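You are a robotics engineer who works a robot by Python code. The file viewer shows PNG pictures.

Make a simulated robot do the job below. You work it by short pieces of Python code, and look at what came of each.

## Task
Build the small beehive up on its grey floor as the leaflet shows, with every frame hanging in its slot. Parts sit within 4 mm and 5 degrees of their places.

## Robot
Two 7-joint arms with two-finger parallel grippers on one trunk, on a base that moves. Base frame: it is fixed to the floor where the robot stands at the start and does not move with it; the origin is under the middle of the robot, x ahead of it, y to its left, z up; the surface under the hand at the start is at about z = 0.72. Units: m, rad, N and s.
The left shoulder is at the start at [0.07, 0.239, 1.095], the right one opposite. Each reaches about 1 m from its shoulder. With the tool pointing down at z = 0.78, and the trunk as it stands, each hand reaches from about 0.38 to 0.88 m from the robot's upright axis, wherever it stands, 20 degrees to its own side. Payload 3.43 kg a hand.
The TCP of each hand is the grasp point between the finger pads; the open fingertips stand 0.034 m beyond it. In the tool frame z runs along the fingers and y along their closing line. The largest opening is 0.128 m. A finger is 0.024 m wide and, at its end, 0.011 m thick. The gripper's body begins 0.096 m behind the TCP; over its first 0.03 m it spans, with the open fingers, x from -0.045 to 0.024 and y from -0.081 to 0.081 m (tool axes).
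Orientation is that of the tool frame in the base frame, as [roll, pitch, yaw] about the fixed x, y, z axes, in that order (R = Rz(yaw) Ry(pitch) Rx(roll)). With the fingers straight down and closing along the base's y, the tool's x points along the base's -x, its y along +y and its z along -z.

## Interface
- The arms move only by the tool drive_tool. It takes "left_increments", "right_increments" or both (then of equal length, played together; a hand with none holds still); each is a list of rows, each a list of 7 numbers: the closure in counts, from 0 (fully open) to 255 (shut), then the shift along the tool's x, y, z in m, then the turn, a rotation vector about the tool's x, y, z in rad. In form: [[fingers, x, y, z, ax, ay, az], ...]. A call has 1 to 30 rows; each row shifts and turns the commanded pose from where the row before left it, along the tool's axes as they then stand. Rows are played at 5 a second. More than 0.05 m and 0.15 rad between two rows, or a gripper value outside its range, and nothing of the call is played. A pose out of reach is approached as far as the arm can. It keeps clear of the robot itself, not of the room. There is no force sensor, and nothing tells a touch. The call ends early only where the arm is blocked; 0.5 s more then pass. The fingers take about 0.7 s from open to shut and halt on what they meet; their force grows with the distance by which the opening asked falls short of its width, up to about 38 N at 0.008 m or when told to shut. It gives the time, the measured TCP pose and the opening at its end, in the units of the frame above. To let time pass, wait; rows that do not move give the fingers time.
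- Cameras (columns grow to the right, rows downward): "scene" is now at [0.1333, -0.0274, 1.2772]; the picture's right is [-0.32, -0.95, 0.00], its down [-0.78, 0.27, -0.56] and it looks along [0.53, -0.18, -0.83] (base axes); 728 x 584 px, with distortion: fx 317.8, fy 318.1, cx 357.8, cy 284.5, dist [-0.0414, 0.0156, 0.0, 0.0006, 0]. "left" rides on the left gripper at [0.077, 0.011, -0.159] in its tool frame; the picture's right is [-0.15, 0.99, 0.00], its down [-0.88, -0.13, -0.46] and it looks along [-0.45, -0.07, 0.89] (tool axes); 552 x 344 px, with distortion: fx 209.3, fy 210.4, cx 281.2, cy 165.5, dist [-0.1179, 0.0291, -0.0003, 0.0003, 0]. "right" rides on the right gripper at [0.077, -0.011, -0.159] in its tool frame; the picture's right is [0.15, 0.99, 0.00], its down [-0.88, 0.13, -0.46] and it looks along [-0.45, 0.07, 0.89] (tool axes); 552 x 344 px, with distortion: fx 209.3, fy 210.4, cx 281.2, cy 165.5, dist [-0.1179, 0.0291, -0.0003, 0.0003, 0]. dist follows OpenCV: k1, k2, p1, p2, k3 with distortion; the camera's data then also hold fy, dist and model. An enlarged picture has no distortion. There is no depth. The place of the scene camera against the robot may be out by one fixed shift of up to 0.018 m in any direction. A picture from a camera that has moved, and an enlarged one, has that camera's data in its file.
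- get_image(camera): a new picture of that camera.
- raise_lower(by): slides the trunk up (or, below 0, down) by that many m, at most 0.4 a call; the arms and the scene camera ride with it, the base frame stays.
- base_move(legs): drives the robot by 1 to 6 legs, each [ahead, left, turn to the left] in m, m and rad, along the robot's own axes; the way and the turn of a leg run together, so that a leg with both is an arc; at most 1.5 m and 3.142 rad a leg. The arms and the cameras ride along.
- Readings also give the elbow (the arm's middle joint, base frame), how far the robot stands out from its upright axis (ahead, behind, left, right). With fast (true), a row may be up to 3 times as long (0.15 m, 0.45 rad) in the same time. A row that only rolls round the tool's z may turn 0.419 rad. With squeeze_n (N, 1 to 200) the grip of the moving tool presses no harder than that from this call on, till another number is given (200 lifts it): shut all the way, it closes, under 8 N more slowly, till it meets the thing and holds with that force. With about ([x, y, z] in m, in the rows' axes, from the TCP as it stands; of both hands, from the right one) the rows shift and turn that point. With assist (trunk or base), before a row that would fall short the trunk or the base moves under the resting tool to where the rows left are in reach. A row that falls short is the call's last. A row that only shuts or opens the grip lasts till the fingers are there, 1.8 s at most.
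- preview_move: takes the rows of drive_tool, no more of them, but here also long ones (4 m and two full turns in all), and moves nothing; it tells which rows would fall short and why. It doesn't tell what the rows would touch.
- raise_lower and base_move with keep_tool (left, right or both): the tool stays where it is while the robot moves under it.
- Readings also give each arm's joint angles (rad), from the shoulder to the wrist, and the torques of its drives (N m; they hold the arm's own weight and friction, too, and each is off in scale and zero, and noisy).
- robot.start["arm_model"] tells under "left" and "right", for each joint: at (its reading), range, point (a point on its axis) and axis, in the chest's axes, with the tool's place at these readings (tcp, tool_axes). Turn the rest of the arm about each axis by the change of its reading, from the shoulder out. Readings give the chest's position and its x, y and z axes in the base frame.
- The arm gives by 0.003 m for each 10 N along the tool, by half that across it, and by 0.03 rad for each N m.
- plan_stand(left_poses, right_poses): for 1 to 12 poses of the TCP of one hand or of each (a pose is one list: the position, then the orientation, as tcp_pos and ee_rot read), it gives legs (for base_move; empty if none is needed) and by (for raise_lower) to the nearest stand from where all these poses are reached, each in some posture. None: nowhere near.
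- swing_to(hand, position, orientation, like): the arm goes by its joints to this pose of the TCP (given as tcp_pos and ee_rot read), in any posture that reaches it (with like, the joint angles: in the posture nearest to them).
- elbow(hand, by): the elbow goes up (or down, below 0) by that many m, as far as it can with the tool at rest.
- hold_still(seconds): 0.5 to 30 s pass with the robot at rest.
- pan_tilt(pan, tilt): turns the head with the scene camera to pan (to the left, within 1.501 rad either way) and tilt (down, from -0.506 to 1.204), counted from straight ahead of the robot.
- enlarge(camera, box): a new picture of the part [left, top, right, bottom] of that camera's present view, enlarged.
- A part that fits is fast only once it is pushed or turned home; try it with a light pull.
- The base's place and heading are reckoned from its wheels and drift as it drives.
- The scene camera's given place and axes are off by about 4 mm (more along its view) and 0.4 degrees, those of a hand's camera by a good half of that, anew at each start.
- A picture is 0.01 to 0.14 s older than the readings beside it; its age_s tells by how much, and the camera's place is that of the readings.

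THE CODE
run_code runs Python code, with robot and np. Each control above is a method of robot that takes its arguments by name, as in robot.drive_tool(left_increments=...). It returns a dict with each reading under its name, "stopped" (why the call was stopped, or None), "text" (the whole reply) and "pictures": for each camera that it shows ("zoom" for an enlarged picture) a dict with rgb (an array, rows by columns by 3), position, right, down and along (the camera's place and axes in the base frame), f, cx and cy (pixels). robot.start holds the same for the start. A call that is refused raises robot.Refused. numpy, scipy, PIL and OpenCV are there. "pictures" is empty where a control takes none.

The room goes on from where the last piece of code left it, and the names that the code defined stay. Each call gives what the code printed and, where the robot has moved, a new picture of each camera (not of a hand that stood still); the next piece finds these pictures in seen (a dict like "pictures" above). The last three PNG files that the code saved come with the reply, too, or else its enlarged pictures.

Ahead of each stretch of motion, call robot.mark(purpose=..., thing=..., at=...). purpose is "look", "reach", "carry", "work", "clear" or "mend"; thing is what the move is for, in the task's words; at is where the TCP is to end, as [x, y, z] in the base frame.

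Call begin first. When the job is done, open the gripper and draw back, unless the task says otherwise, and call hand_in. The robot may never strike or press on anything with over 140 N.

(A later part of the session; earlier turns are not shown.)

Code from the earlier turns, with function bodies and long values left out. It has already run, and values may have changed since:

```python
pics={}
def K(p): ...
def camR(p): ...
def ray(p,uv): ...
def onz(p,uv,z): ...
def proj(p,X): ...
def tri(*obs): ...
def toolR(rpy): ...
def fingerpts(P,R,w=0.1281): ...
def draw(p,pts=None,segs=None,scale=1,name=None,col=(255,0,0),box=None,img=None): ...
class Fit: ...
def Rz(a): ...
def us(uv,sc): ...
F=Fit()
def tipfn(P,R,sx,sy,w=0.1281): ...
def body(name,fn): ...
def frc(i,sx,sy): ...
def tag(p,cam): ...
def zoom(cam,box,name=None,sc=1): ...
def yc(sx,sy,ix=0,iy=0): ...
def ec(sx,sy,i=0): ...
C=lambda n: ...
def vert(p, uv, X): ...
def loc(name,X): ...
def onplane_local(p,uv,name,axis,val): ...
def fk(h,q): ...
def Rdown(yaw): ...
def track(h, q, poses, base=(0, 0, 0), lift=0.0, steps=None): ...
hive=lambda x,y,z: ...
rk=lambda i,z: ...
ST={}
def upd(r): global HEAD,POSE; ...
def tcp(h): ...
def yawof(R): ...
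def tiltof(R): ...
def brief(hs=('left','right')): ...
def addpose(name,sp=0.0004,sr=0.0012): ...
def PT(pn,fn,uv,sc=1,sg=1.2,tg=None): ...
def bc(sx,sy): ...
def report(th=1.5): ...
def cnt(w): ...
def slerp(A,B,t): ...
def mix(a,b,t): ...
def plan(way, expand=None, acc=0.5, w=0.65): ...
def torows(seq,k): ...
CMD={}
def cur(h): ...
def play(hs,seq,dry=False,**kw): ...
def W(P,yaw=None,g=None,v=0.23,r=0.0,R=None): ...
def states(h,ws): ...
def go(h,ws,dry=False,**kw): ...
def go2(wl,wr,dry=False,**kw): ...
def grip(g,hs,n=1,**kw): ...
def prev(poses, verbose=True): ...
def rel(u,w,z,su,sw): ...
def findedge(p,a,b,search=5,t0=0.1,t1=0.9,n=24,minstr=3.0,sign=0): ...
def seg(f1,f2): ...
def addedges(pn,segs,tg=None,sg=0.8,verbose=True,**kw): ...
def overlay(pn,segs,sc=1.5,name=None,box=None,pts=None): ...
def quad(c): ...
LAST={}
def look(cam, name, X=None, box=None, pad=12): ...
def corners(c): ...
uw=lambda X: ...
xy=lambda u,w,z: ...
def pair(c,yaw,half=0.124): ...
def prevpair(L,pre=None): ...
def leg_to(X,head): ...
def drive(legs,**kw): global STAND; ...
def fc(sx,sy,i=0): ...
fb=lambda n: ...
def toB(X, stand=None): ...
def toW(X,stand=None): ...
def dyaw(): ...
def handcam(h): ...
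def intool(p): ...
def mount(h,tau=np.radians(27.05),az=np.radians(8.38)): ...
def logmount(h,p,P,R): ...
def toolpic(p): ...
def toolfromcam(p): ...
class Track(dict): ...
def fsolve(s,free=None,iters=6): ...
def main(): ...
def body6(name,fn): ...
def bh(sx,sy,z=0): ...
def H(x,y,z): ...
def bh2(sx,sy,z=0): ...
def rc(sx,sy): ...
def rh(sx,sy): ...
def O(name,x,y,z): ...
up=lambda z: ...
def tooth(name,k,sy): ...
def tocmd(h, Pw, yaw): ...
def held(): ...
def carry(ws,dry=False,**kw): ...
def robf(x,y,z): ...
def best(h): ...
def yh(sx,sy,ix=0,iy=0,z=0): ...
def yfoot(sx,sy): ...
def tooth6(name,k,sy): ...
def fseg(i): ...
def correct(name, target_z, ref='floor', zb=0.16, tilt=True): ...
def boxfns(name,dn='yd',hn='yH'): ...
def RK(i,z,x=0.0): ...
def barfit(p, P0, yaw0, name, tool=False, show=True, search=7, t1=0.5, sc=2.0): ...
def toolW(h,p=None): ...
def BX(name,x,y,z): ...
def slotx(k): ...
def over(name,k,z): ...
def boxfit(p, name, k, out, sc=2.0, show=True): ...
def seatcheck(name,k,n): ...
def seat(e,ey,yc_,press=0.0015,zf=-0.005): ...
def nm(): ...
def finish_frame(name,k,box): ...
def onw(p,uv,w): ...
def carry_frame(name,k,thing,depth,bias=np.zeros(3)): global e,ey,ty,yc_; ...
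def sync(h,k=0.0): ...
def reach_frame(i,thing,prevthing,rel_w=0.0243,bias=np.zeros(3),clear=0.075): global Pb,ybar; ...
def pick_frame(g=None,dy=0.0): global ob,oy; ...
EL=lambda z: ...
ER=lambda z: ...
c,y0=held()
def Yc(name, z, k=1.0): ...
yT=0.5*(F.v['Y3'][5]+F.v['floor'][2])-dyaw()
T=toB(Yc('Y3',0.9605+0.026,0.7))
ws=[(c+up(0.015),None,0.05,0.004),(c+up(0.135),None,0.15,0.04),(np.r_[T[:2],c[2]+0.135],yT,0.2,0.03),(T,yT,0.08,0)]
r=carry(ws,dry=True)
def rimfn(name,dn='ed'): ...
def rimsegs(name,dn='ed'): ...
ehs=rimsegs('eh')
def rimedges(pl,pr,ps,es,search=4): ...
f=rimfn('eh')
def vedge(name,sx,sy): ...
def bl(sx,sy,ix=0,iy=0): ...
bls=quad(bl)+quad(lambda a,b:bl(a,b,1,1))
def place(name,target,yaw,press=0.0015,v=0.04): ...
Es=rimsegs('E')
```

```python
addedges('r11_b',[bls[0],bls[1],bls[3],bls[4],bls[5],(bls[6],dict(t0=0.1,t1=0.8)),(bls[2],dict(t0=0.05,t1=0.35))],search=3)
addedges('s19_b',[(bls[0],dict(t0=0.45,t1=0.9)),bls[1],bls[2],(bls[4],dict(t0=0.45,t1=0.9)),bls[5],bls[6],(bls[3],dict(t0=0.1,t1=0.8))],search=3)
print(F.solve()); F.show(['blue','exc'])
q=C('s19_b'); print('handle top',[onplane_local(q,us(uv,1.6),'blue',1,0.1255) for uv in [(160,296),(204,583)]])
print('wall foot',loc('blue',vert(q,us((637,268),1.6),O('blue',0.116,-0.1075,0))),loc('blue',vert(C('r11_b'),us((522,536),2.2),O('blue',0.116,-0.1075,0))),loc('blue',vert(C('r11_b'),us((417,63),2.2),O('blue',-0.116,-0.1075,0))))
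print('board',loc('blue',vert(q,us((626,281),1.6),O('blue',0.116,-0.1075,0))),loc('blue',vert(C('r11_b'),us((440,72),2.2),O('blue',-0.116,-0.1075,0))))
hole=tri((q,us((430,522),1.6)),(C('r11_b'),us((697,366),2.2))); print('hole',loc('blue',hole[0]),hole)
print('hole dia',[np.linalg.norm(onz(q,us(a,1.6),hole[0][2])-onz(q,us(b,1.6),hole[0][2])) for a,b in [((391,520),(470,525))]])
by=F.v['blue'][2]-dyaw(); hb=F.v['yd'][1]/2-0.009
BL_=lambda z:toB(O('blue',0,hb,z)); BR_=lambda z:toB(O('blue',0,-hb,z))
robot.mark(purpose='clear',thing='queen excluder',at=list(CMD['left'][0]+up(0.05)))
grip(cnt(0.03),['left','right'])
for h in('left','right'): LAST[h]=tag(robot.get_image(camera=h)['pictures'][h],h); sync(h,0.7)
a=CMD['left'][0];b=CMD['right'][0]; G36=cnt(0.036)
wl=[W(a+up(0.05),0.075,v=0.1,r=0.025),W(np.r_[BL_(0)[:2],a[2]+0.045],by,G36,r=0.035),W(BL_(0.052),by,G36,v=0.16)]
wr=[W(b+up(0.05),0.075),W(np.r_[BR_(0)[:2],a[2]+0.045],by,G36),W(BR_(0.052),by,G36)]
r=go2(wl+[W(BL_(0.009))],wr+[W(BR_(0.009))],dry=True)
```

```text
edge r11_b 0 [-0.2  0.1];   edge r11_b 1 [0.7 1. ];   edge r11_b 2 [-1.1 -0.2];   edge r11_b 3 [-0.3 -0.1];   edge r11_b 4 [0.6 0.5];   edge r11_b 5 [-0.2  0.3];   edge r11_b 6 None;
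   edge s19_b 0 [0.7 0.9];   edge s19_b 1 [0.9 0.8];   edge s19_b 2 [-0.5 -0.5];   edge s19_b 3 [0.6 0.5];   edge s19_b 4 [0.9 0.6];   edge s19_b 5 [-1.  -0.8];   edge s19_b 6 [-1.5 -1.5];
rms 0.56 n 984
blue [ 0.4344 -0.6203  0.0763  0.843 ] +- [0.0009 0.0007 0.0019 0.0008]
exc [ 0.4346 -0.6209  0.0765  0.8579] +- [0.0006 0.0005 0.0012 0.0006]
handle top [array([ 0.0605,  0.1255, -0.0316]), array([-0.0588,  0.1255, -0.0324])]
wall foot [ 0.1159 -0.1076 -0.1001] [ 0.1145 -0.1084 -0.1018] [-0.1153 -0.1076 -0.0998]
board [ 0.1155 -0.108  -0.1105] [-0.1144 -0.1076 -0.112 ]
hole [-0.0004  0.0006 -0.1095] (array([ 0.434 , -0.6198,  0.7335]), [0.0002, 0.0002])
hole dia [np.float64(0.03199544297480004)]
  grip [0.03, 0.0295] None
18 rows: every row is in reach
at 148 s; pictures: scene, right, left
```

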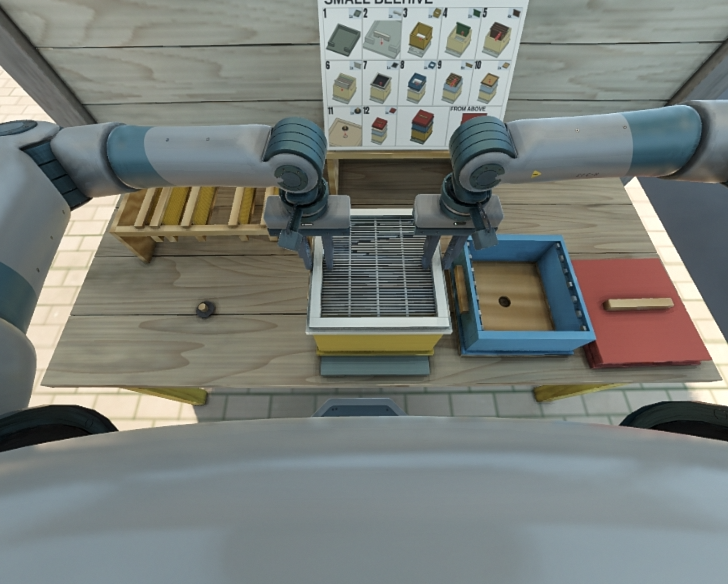

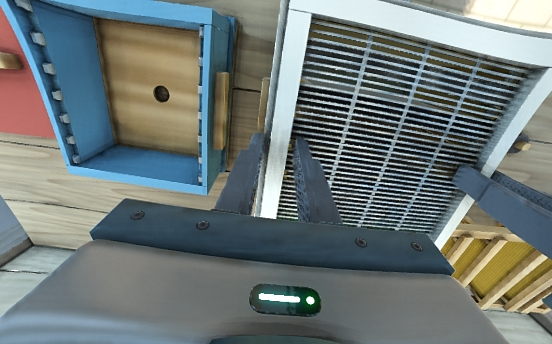

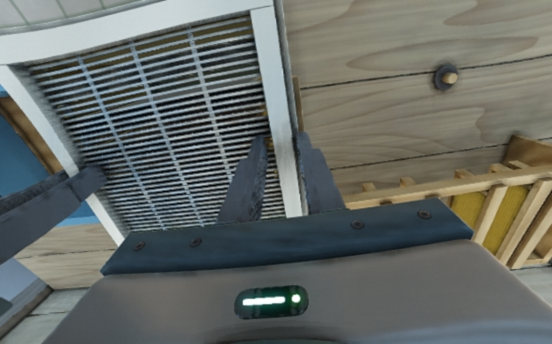

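```python
robot.mark(purpose='reach',thing='blue box',at=list(BL_(0.009)))
go2(wl,wr); brief()
look('left','l23',box=[20,0,400,230]);look('right','r13',box=[160,0,540,230]); LAST['left']=pics['l23'];LAST['right']=pics['r13']
rimedges('l23','r13',None,bls,search=3)
look('scene','s21',box=[295,195,465,355]); addedges('s21',[Es[2],Es[3],Es[7],Es[6],(Es[1],dict(t0=0.4,t1=0.95)),(Es[5],dict(t0=0.4,t1=0.95))],search=3)
print(F.solve()); F.show(['blue','E'])
overlay('l23',bls,2);overlay('r13',bls,2);overlay('s21',Es,1.4)
for h in('left','right'): P,R=toolW(h); print(h,loc('blue',P),yawof(R)-F.v['blue'][2],tiltof(R))
```

```text
left 15 rows; err [-1.2143 -2.1274 -0.6175] mm [-0.0017  0.0019 -0.0011] w 0.0354 t 152.2
  right 15 rows; err [ 1.8417 -0.5967 -2.3175] mm [ 0.0026  0.0002 -0.0001] w 0.0355 t 152.2
t 152.2 stopped None base [-0.0427, -0.2815, 0.083] chest [-0.04, -0.2844, 1.3231]
  left [ 0.4263 -0.5089  0.8944] yaw 0.0586 tilt [-0.0017  0.0019] w 0.0354 q [1.164, -0.312, -1.648, 1.276, 1.185, -1.506, 1.599] el [0.382, -0.1731, 1.1633]
  right [ 0.4433 -0.7405  0.8927] yaw 0.0596 tilt [0.0026 0.0002] w 0.0355 q [1.225, 1.353, -1.717, 1.941, -1.838, 1.148, -2.473] el [0.1889, -0.9182, 1.2778]
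   edge l23 0 [0.6 0.4];   edge l23 1 [-1.4 -1.1];   edge l23 2 [-1.1 -1. ];   edge l23 3 [1.3 1.2];   edge l23 4 [1.2 1.3];
   edge r13 0 [3.  2.8];   edge r13 1 [1.1 1. ];   edge r13 2 [0.9 1.2];   edge r13 3 [-1.2 -1.3];   edge r13 4 [-1.3 -2.4];
   edge s21 0 [-0.2 -0. ];   edge s21 1 [-1.5 -1.2];   edge s21 2 [-1.7 -1.4];   edge s21 3 [-0.4 -0.5];   edge s21 4 [2.1 2. ];   edge s21 5 [1.7 1.6];
rms 0.55 n 1016
blue [ 0.435  -0.6203  0.0772  0.8429] +- [0.0007 0.0006 0.0017 0.0006]
E [ 0.3978 -0.2797  0.9456 -0.0011 -0.0024  0.0902] +- [0.0006 0.0006 0.0007 0.0027 0.0027 0.0017]
left [-0.0007  0.1147  0.051 ] -0.0012715666947934468 [-0.0023 -0.0008]
right [ 0.0012 -0.1178  0.0517] 0.0015528753976108839 [ 0.0017 -0.0025]
at 152 s; pictures: scene, right, left, l23.png, r13.png, s21.png
```

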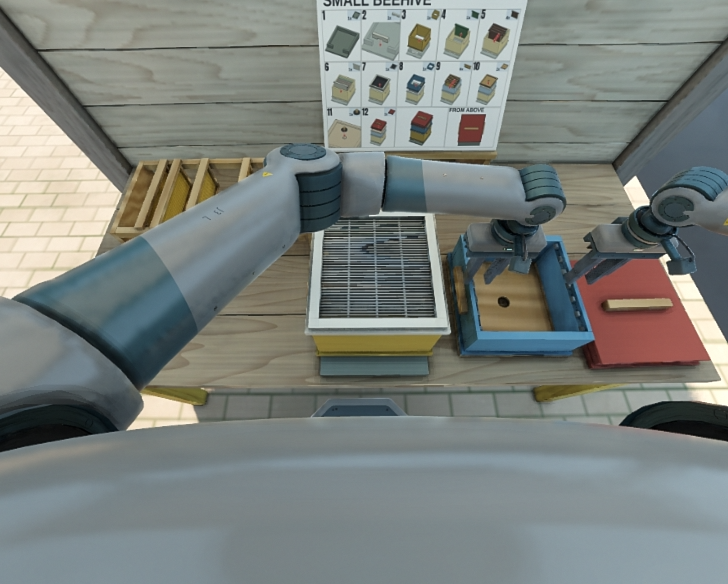

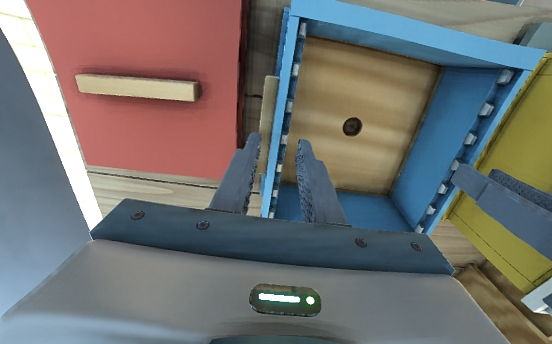

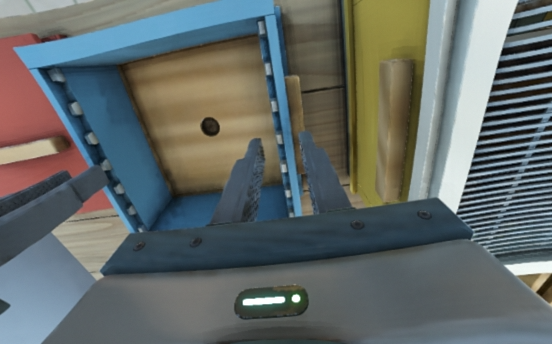

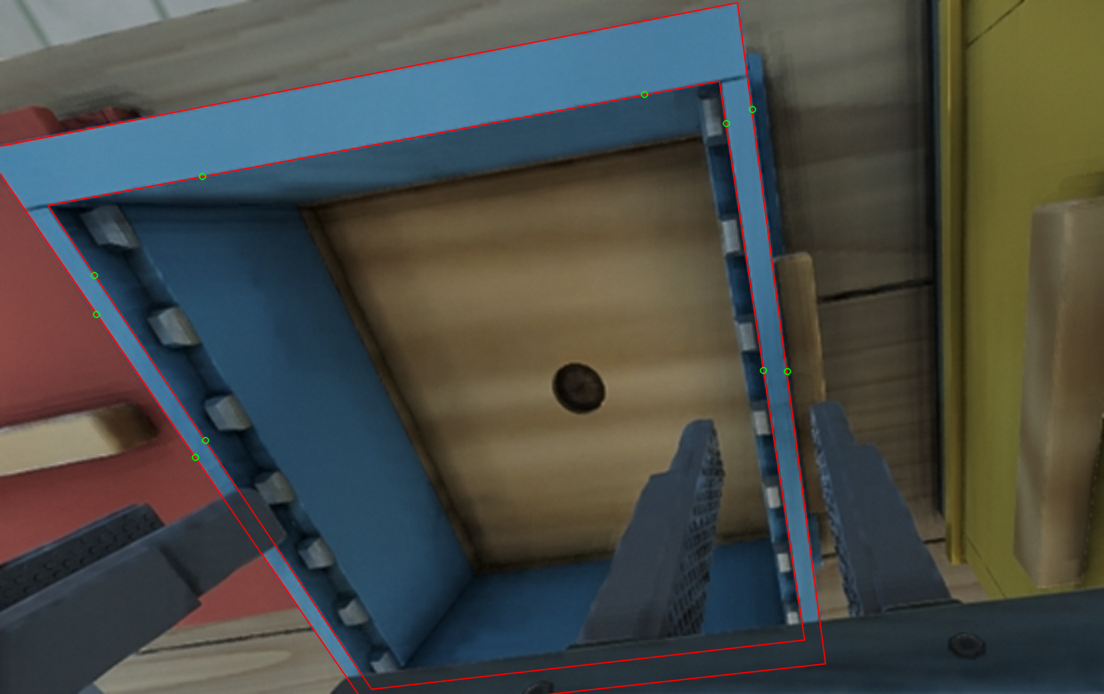

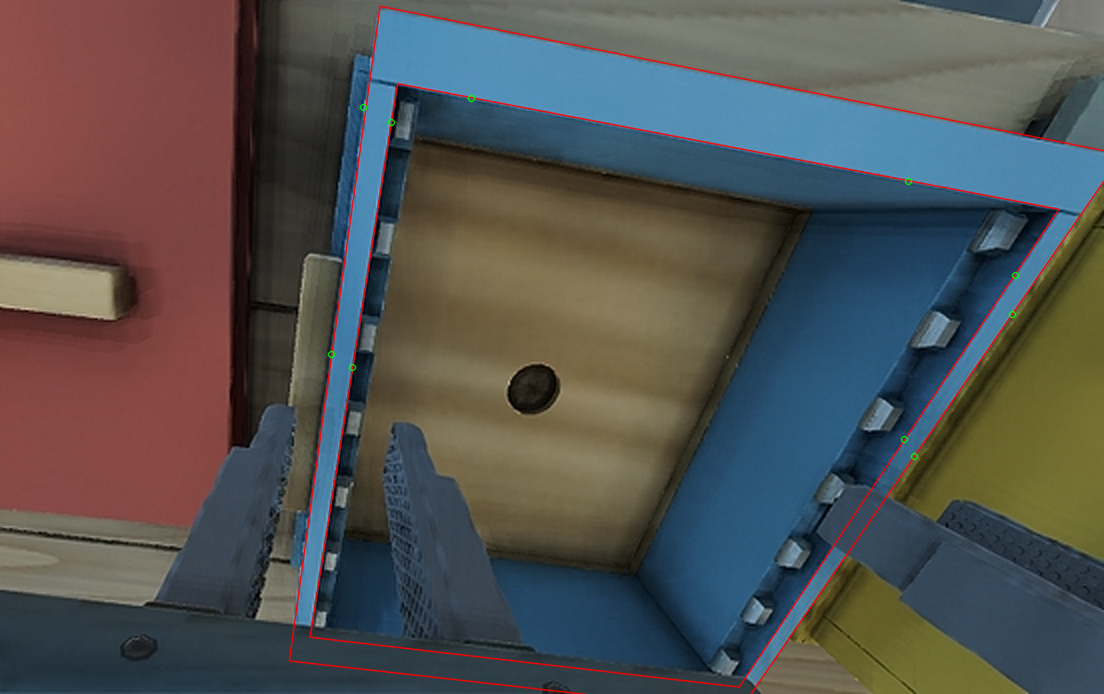

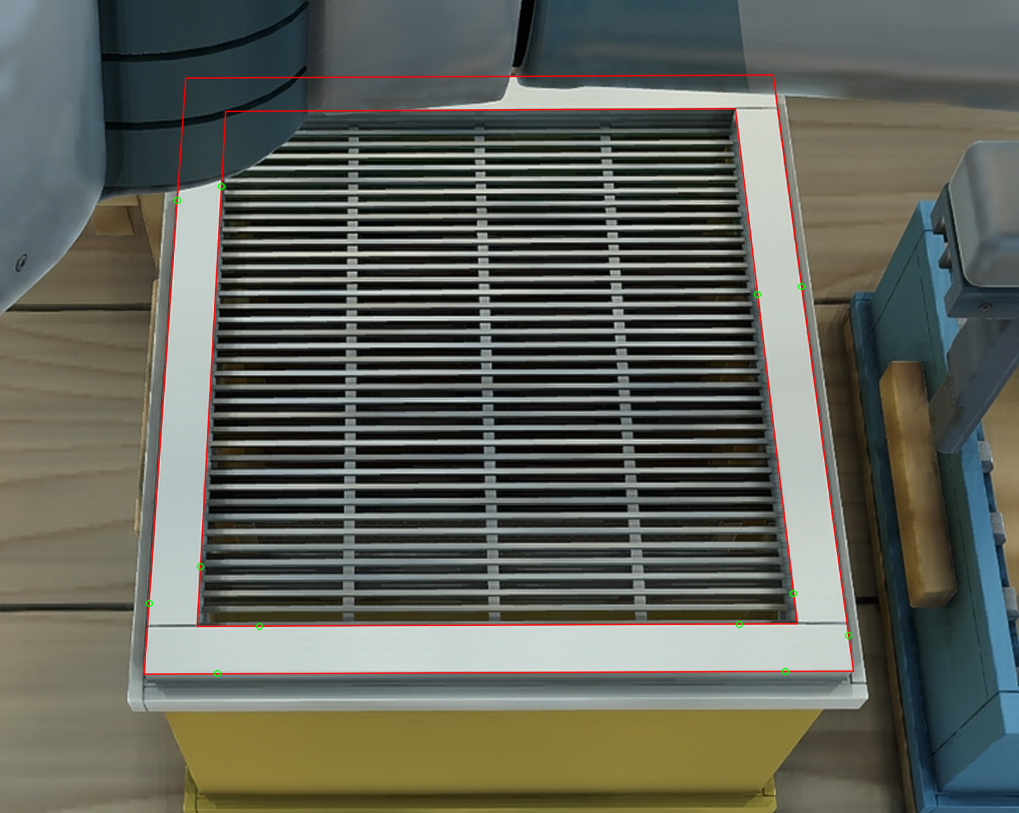

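```python
for h in('left','right'): sync(h,0.5)
by=F.v['blue'][2]-dyaw()
go2([W(BL_(0.036),by,v=0.07,r=0.005),W(BL_(0.009),g=cnt(0.03),v=0.08)],[W(BR_(0.036),by),W(BR_(0.009),g=cnt(0.03))])
grip(255,['left','right'],squeeze_n=200)
assert all(0.015<ST[h+'_grip_width']<0.02 for h in('left','right'))
for h in('left','right'): LAST[h]=tag(robot.get_image(camera=h)['pictures'][h],h); P,R=toolW(h); print(h,loc('blue',P),yawof(R)-F.v['blue'][2])
c,y0=held(); yT=0.092-dyaw(); T=toB(H(0.0006,-0.0008,1.0625+0.009))
ws=[(c+up(0.015),None,0.05,0.004),(c+up(0.245),None,0.18,0.035),(np.r_[T[:2],c[2]+0.245],yT,0.2,0.02),(T,yT,0.08,0)]
r=carry(ws,dry=True); assert 'every row' in r['text']
robot.mark(purpose='carry',thing='blue box',at=list(toB(H(0,0.117,1.055))))
carry(ws); brief()
look('left','l24',box=[20,0,400,230]);look('right','r14',box=[160,0,540,230]); LAST['left']=pics['l24'];LAST['right']=pics['r14']
look('scene','s22',box=[280,150,480,350])
F.add('bH',[0.10],0.001); F.add('bh',np.r_[toW(T)-up(0.009),0,0,yT+dyaw()],[.005,.005,.003,.02,.02,.02])
bt,bf=boxfns('bh',hn='bH'); bhs=quad(bt)+quad(lambda a,b:bt(a,b,1,1)); bfs=quad(bf)
overlay('l24',bhs+bfs+Es[4:],2.2);overlay('r14',bhs+bfs+Es[4:],2.2);overlay('s22',bhs+Es[4:],1.6)
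```

```text
left 4 rows; err [ 0.5175 -1.9759 -1.0561] mm [ 0.0002  0.006  -0.001 ] w 0.0307 t 153.7
  right 4 rows; err [-0.8179 -0.7567 -0.6561] mm [0.0036 0.0002 0.    ] w 0.0298 t 153.7
  grip [0.0178, 0.018] None
left [0.0011 0.1159 0.0073] -0.001133216524736358
right [ 0.0018 -0.119   0.0094] -0.0003340100523444717
20 rows: every row is in reach
  left 20 rows; err [-0.2518  0.4382 -2.2   ] mm [ 0.0008 -0.0029  0.0042] w 0.0178 t 158.8
  right 20 rows; err [ 1.2595  0.8223 -0.8   ] mm [-0.0011  0.0069  0.0012] w 0.018 t 158.8
t 158.8 stopped None base [-0.0427, -0.2815, 0.083] chest [-0.0383, -0.2815, 1.3245]
  left [ 0.3945 -0.1658  1.0693] yaw 0.0796 tilt [ 0.0008 -0.0029] w 0.0178 q [1.393, 0.503, -1.415, 2.236, 1.48, -1.719, 1.714] el [0.3778, 0.1711, 1.2615]
  right [ 0.4136 -0.3983  1.0707] yaw 0.0766 tilt [-0.0011  0.0069] w 0.018 q [1.541, 0.695, -1.59, 2.292, -1.609, 1.557, -1.543] el [0.4105, -0.7387, 1.3142]
at 159 s; pictures: scene, right, left, l24.png, r14.png, s22.png
```

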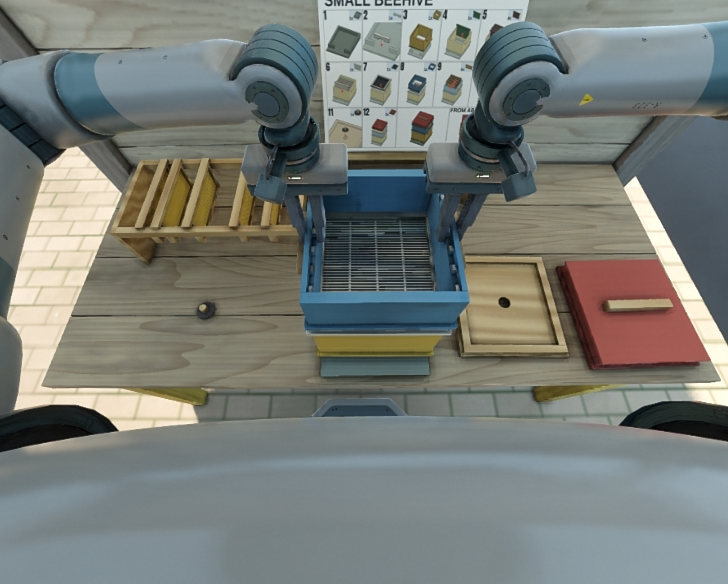

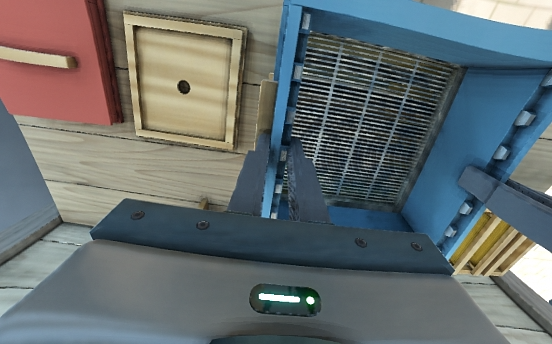

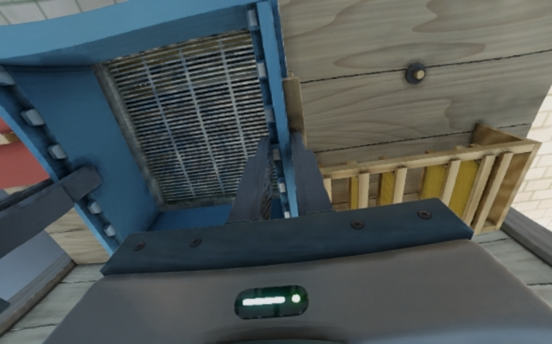

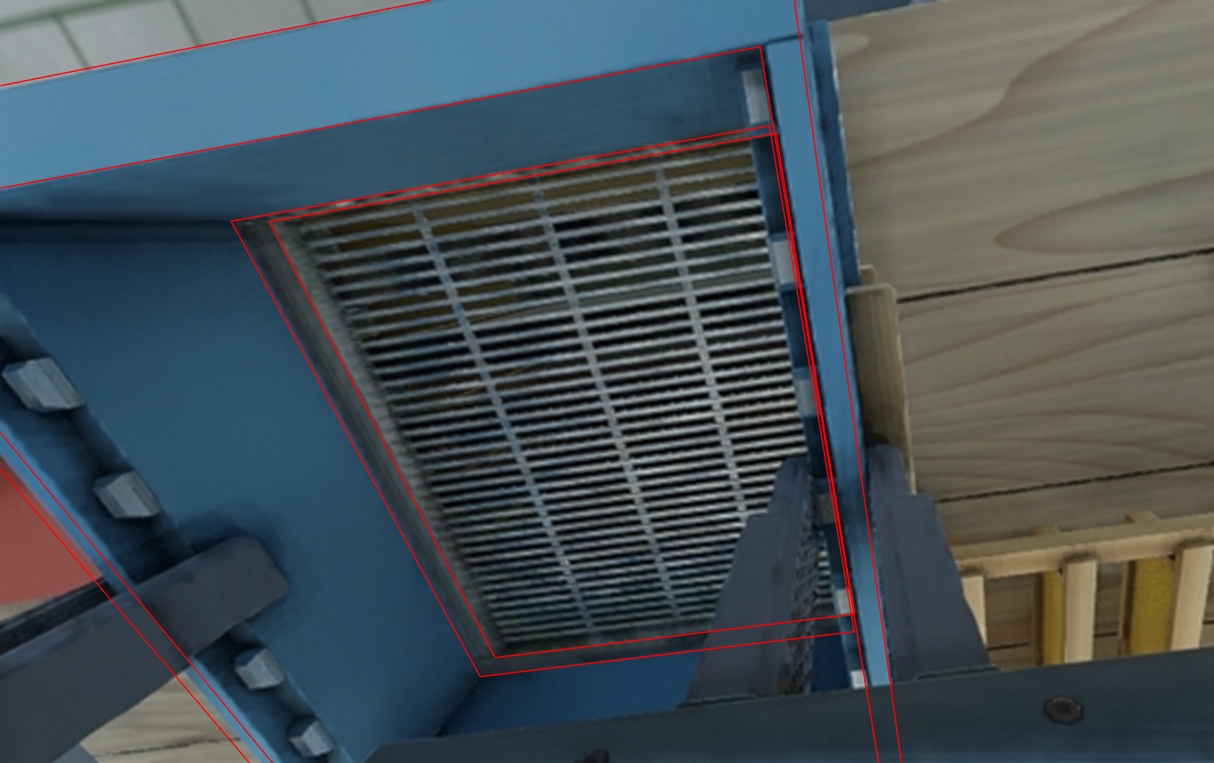

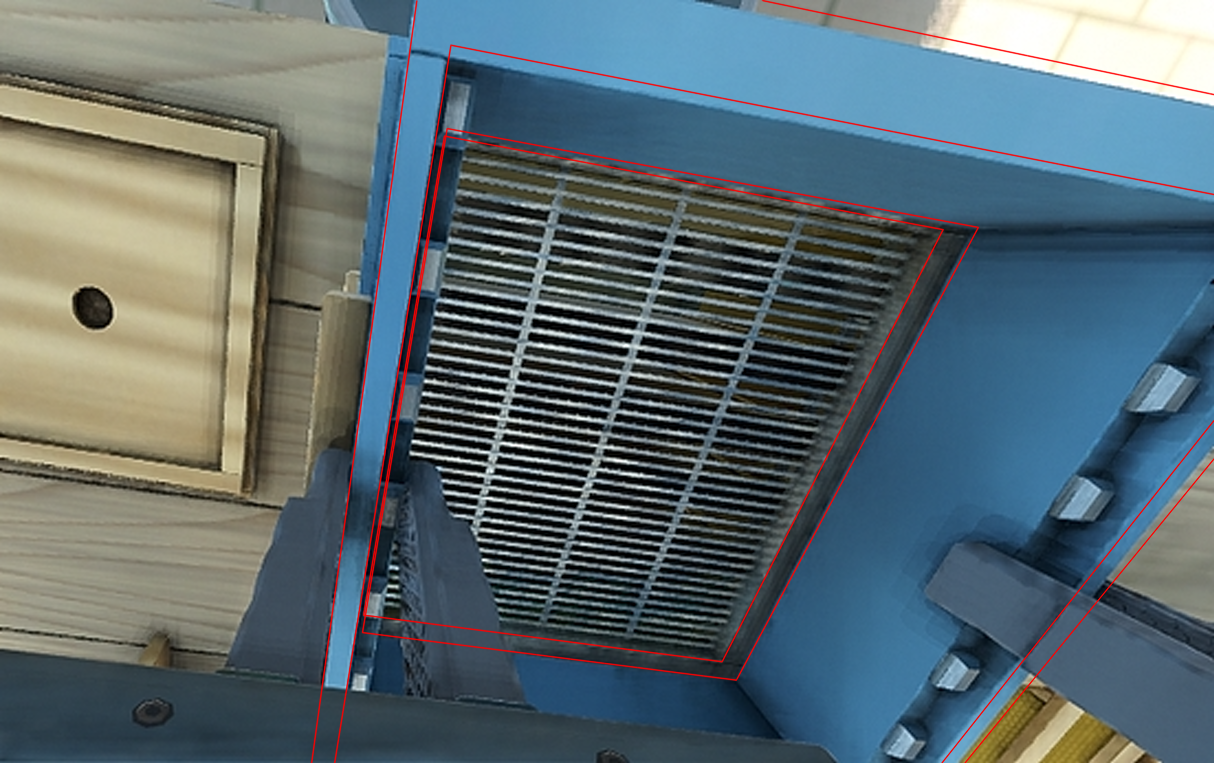

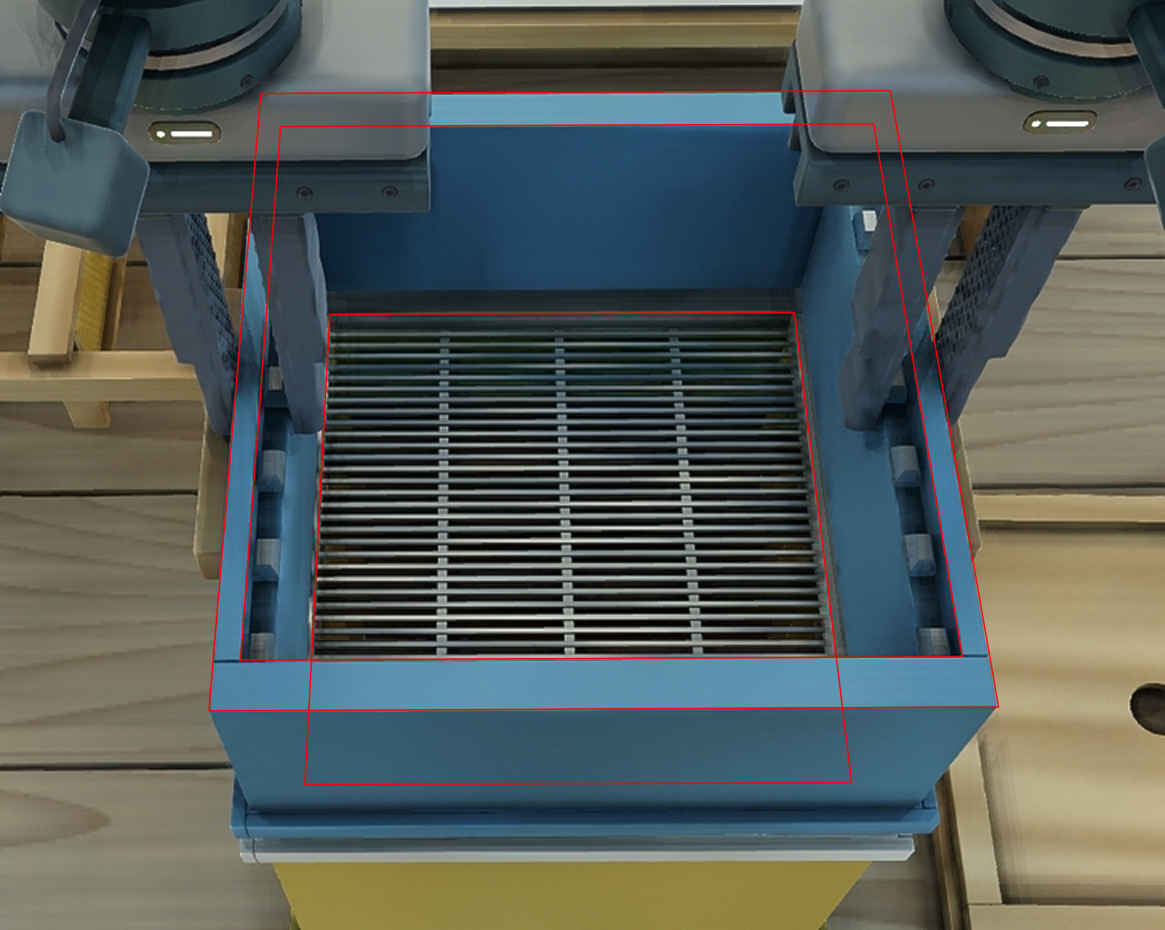

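```python
addedges('l24',[(bhs[6],dict(t0=0.25,t1=0.9)),(bhs[3],dict(t0=0.1,t1=0.42)),(bhs[7],dict(t0=0.05,t1=0.4)),(bhs[2],dict(t0=0.25,t1=0.5)),(bfs[1],dict(t0=0.05,t1=0.9)),(bfs[0],dict(t0=0.5,t1=0.95)),(Es[5],dict(t0=0.05,t1=0.9))],search=3.5)
addedges('r14',[(bhs[6],dict(t0=0.1,t1=0.75,search=8)),(bhs[1],dict(t0=0.6,t1=0.9)),(bhs[5],dict(t0=0.6,t1=0.95)),(bhs[2],dict(t0=0.45,t1=0.75,search=8)),(bfs[3],dict(t0=0.05,t1=0.9)),(bfs[0],dict(t0=0.05,t1=0.5)),(Es[7],dict(t0=0.05,t1=0.9))],search=3.5)
addedges('s22',[(bhs[0],dict(t0=0.3,t1=0.78)),(bhs[4],dict(t0=0.28,t1=0.8)),bhs[2],bhs[6],(bhs[1],dict(t0=0.65,t1=0.95)),(bhs[3],dict(t0=0.05,t1=0.35)),(bhs[5],dict(t0=0.65,t1=0.95)),(bhs[7],dict(t0=0.05,t1=0.35)),Es[4],(Es[5],dict(t0=0.05,t1=0.7)),(Es[7],dict(t0=0.3,t1=0.95))],search=3)
print(F.solve()); F.show(['bh','E']+['pose_'+pics[n]['pose'] for n in('l24','r14','s22')]); print(loc('floor',F.v['bh'][:3]),loc('floor',body6('bh',lambda v:[0,0,-0.1])(F.v)),loc('floor',F.v['E'][:3]))
look('right','r14_c',box=[105,0,265,165]); look('scene','s22_c',box=[445,245,585,370])
F.add('crown',[F.v['blue'][0],F.v['blue'][1],F.v['blue'][2],0.743],[.003,.003,.02,.002])
def cc(sx,sy,i=0): return body('crown',lambda v:[sx*(v['ed'][0]/2-i*v['ed'][2]),sy*(v['ed'][1]/2-i*v['ed'][2]),0])
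cs=quad(cc)+quad(lambda a,b:cc(a,b,1))
overlay('r14_c',cs,2.2);overlay('s22_c',cs,1.6)
```

```text
edge l24 0 [ 0.9 -1.2];   edge l24 1 [-3.9 -3. ];   edge l24 2 [-2.5 -2.5];   edge l24 3 [1.5 0.8];   edge l24 4 [1.9 1.8];   edge l24 5 [0.5 0.4];   edge l24 6 [2.3 0.3];
   edge r14 0 [5.4 3.6];   edge r14 1 [-0.4 -1.3];   edge r14 2 [-0.3 -0.9];   edge r14 3 [5.7 5.1];   edge r14 4 [1.5 0.5];   edge r14 5 [-0.2 -0.6];   edge r14 6 [-0.3  0.4];
   edge s22 0 [0.9 0.7];   edge s22 1 [0.6 0.3];   edge s22 2 [ 0.3 -0.9];   edge s22 3 [2.4 2.8];   edge s22 4 [0.8 0.6];   edge s22 5 [ 0.2 -0.4];   edge s22 6 [0.6 0.2];   edge s22 7 [ 0.3 -0.7];   edge s22 8 [-1.5 -1.8];   edge s22 9 [1.6 2.2];   edge s22 10 [-1.5  1.6];
rms 0.58 n 1066
bh [ 0.3982 -0.2797  1.0613 -0.0005  0.0019  0.0957] +- [0.0006 0.0005 0.0007 0.0024 0.0021 0.0018]
E [ 0.3978 -0.2793  0.9459 -0.0004 -0.001   0.0905] +- [0.0006 0.0005 0.0006 0.0025 0.0025 0.0017]
pose_l67 [ 0.0005 -0.0007 -0.0002 -0.0009 -0.0007 -0.0001] +- [0.0003 0.0003 0.0004 0.001  0.0011 0.0011]
pose_r67 [-0.0006  0.0002  0.0001  0.0004  0.0011  0.0007] +- [0.0003 0.0003 0.0004 0.001  0.0011 0.0011]
pose_s67 [-0.0001  0.     -0.     -0.0005  0.0006  0.0003] +- [0.0004 0.0004 0.0004 0.0008 0.0008 0.001 ]
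[ 0.0011 -0.0003  0.2924] [ 0.0009 -0.0004  0.1924] [0.0008 0.     0.177 ]
at 159 s; pictures: r14_c.png, s22_c.png
```

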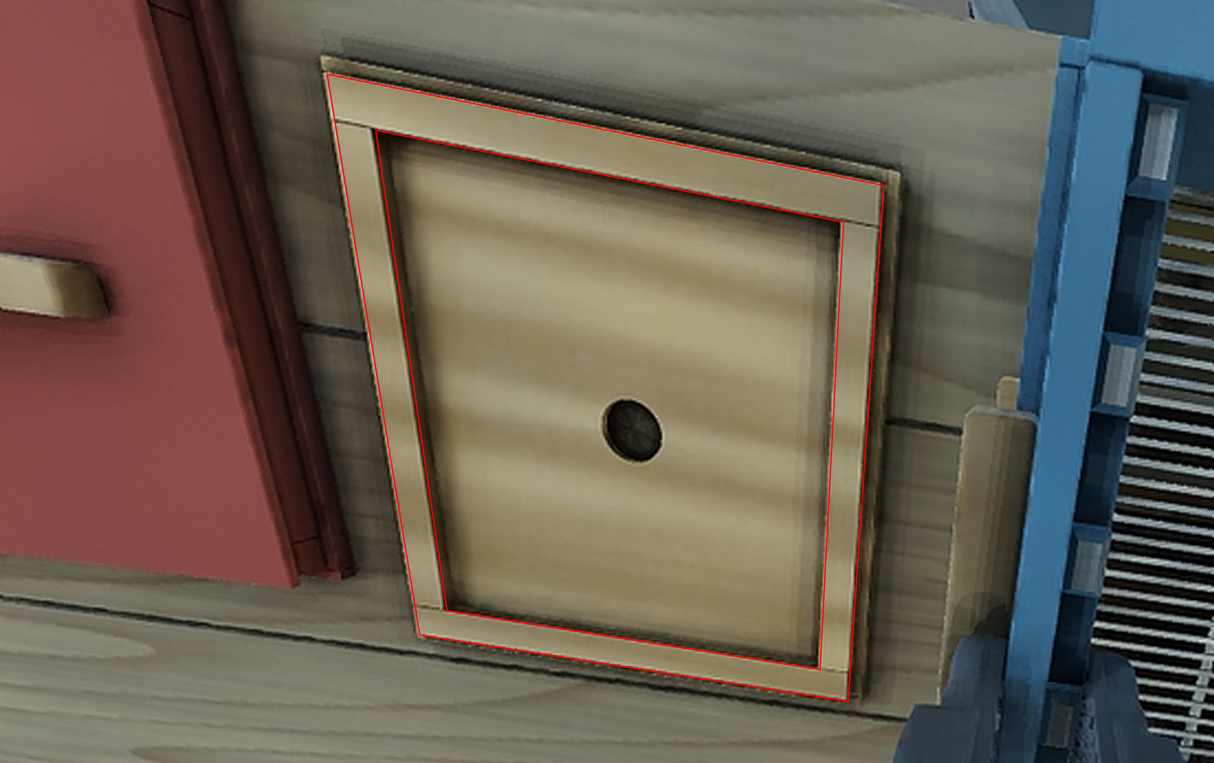

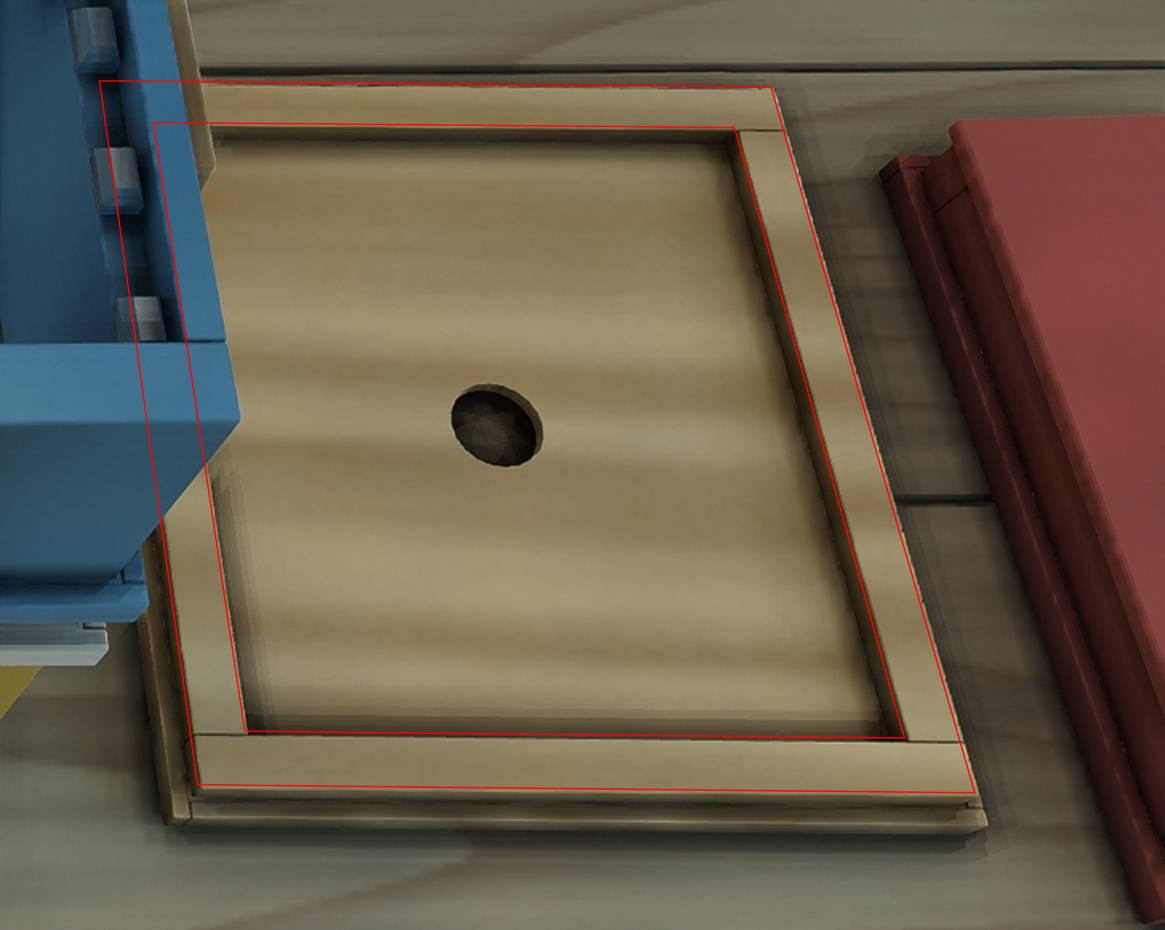

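```python
addedges('r14_c',cs,search=2.5,verbose=False)
addedges('s22_c',[(cs[0],dict(t0=0.25,t1=0.95)),cs[1],(cs[4],dict(t0=0.2,t1=0.95)),cs[5],cs[6],(cs[7],dict(t0=0.03,t1=0.35))],search=3,verbose=False)
print(F.solve()); F.show(['crown','bh','E'])
place('bh',H(0.0007,-0.0002,F.v['E'][2]+0.10),0.0915)
look('left','l25',box=[20,0,400,230]);look('right','r15',box=[160,0,540,230]); LAST['left']=pics['l25'];LAST['right']=pics['r15']
look('scene','s23',box=[280,155,480,355])
F.add('B',np.r_[H(0.0007,0,1.046),0,0,0.092],[.005,.005,.005,.02,.02,.02]); Bt,Bf=boxfns('B',hn='bH'); Bs=quad(Bt)+quad(lambda a,b:Bt(a,b,1,1)); Bfs=quad(Bf)
addedges('l25',[(Bs[6],dict(t0=0.25,t1=0.9)),(Bs[3],dict(t0=0.1,t1=0.42)),(Bs[7],dict(t0=0.05,t1=0.4)),(Bs[2],dict(t0=0.25,t1=0.5)),(Bfs[1],dict(t0=0.05,t1=0.9)),(Bfs[0],dict(t0=0.5,t1=0.95))],search=4)
addedges('r15',[(Bs[6],dict(t0=0.1,t1=0.75,search=7)),(Bs[1],dict(t0=0.6,t1=0.9)),(Bs[5],dict(t0=0.6,t1=0.95)),(Bs[2],dict(t0=0.45,t1=0.75,search=7)),(Bfs[3],dict(t0=0.05,t1=0.9)),(Bfs[0],dict(t0=0.05,t1=0.5))],search=4)
addedges('s23',[(Bs[0],dict(t0=0.3,t1=0.78)),(Bs[4],dict(t0=0.28,t1=0.8)),Bs[2],(Bs[1],dict(t0=0.65,t1=0.95)),(Bs[3],dict(t0=0.05,t1=0.35)),(Bs[5],dict(t0=0.65,t1=0.95)),(Bs[7],dict(t0=0.05,t1=0.35))],search=3)
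print(F.solve()); F.show(['B']); print(loc('floor',F.v['B'][:3]),F.v['B'][2]-F.v['E'][2])
overlay('l25',[],2);overlay('r15',[],2);overlay('s23',Bs,1.5)
```

```text
rms 0.57 n 1094
crown [ 0.4339 -0.6214  0.0778  0.7433] +- [0.0009 0.0007 0.0019 0.0009]
bh [ 0.3982 -0.2796  1.0615 -0.0006  0.0021  0.0959] +- [0.0005 0.0005 0.0006 0.0024 0.0021 0.0018]
E [ 0.3979 -0.2793  0.9458 -0.0003 -0.0012  0.0906] +- [0.0006 0.0005 0.0006 0.0025 0.0024 0.0016]
  move [ -0.4217   0.0719 -15.6296] -0.004353133432163078
  left 3 rows; err [-0.637   0.9291 -0.6704] mm [-0.0014 -0.0031  0.0066] w 0.0178 t 159.8
  right 3 rows; err [ 0.4881  0.2876 -0.3704] mm [-0.0009  0.007   0.0046] w 0.018 t 159.8
   edge l25 0 [-0.1 -1.2];   edge l25 1 [-2.5 -1. ];   edge l25 2 [-0.3 -0.5];   edge l25 3 [ 0.2 -0.2];   edge l25 4 [0.5 0.4];   edge l25 5 [3.1 2.2];
   edge r15 0 [-2.9 -2.8];   edge r15 1 [-1.4 -1.9];   edge r15 2 [-1.3 -1.4];   edge r15 3 [-2.5 -2.3];   edge r15 4 [1.7 1.7];   edge r15 5 [0.7 1. ];
   edge s23 0 [1.1 0.8];   edge s23 1 [0.9 0.7];   edge s23 2 [-1.3 -2.6];   edge s23 3 [-0.3 -0.5];   edge s23 4 [-0.1 -0.3];   edge s23 5 [-0.4 -0.8];   edge s23 6 [-0.2 -0.3];
rms 0.58 n 1132
B [ 0.3969 -0.2795  1.0456 -0.0035  0.0007  0.0926] +- [0.0006 0.0006 0.0007 0.0026 0.0023 0.0018]
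[-0.0002 -0.0001  0.2766] 0.09962821064459904
at 160 s; pictures: scene, right, left, l25.png, r15.png, s23.png
```

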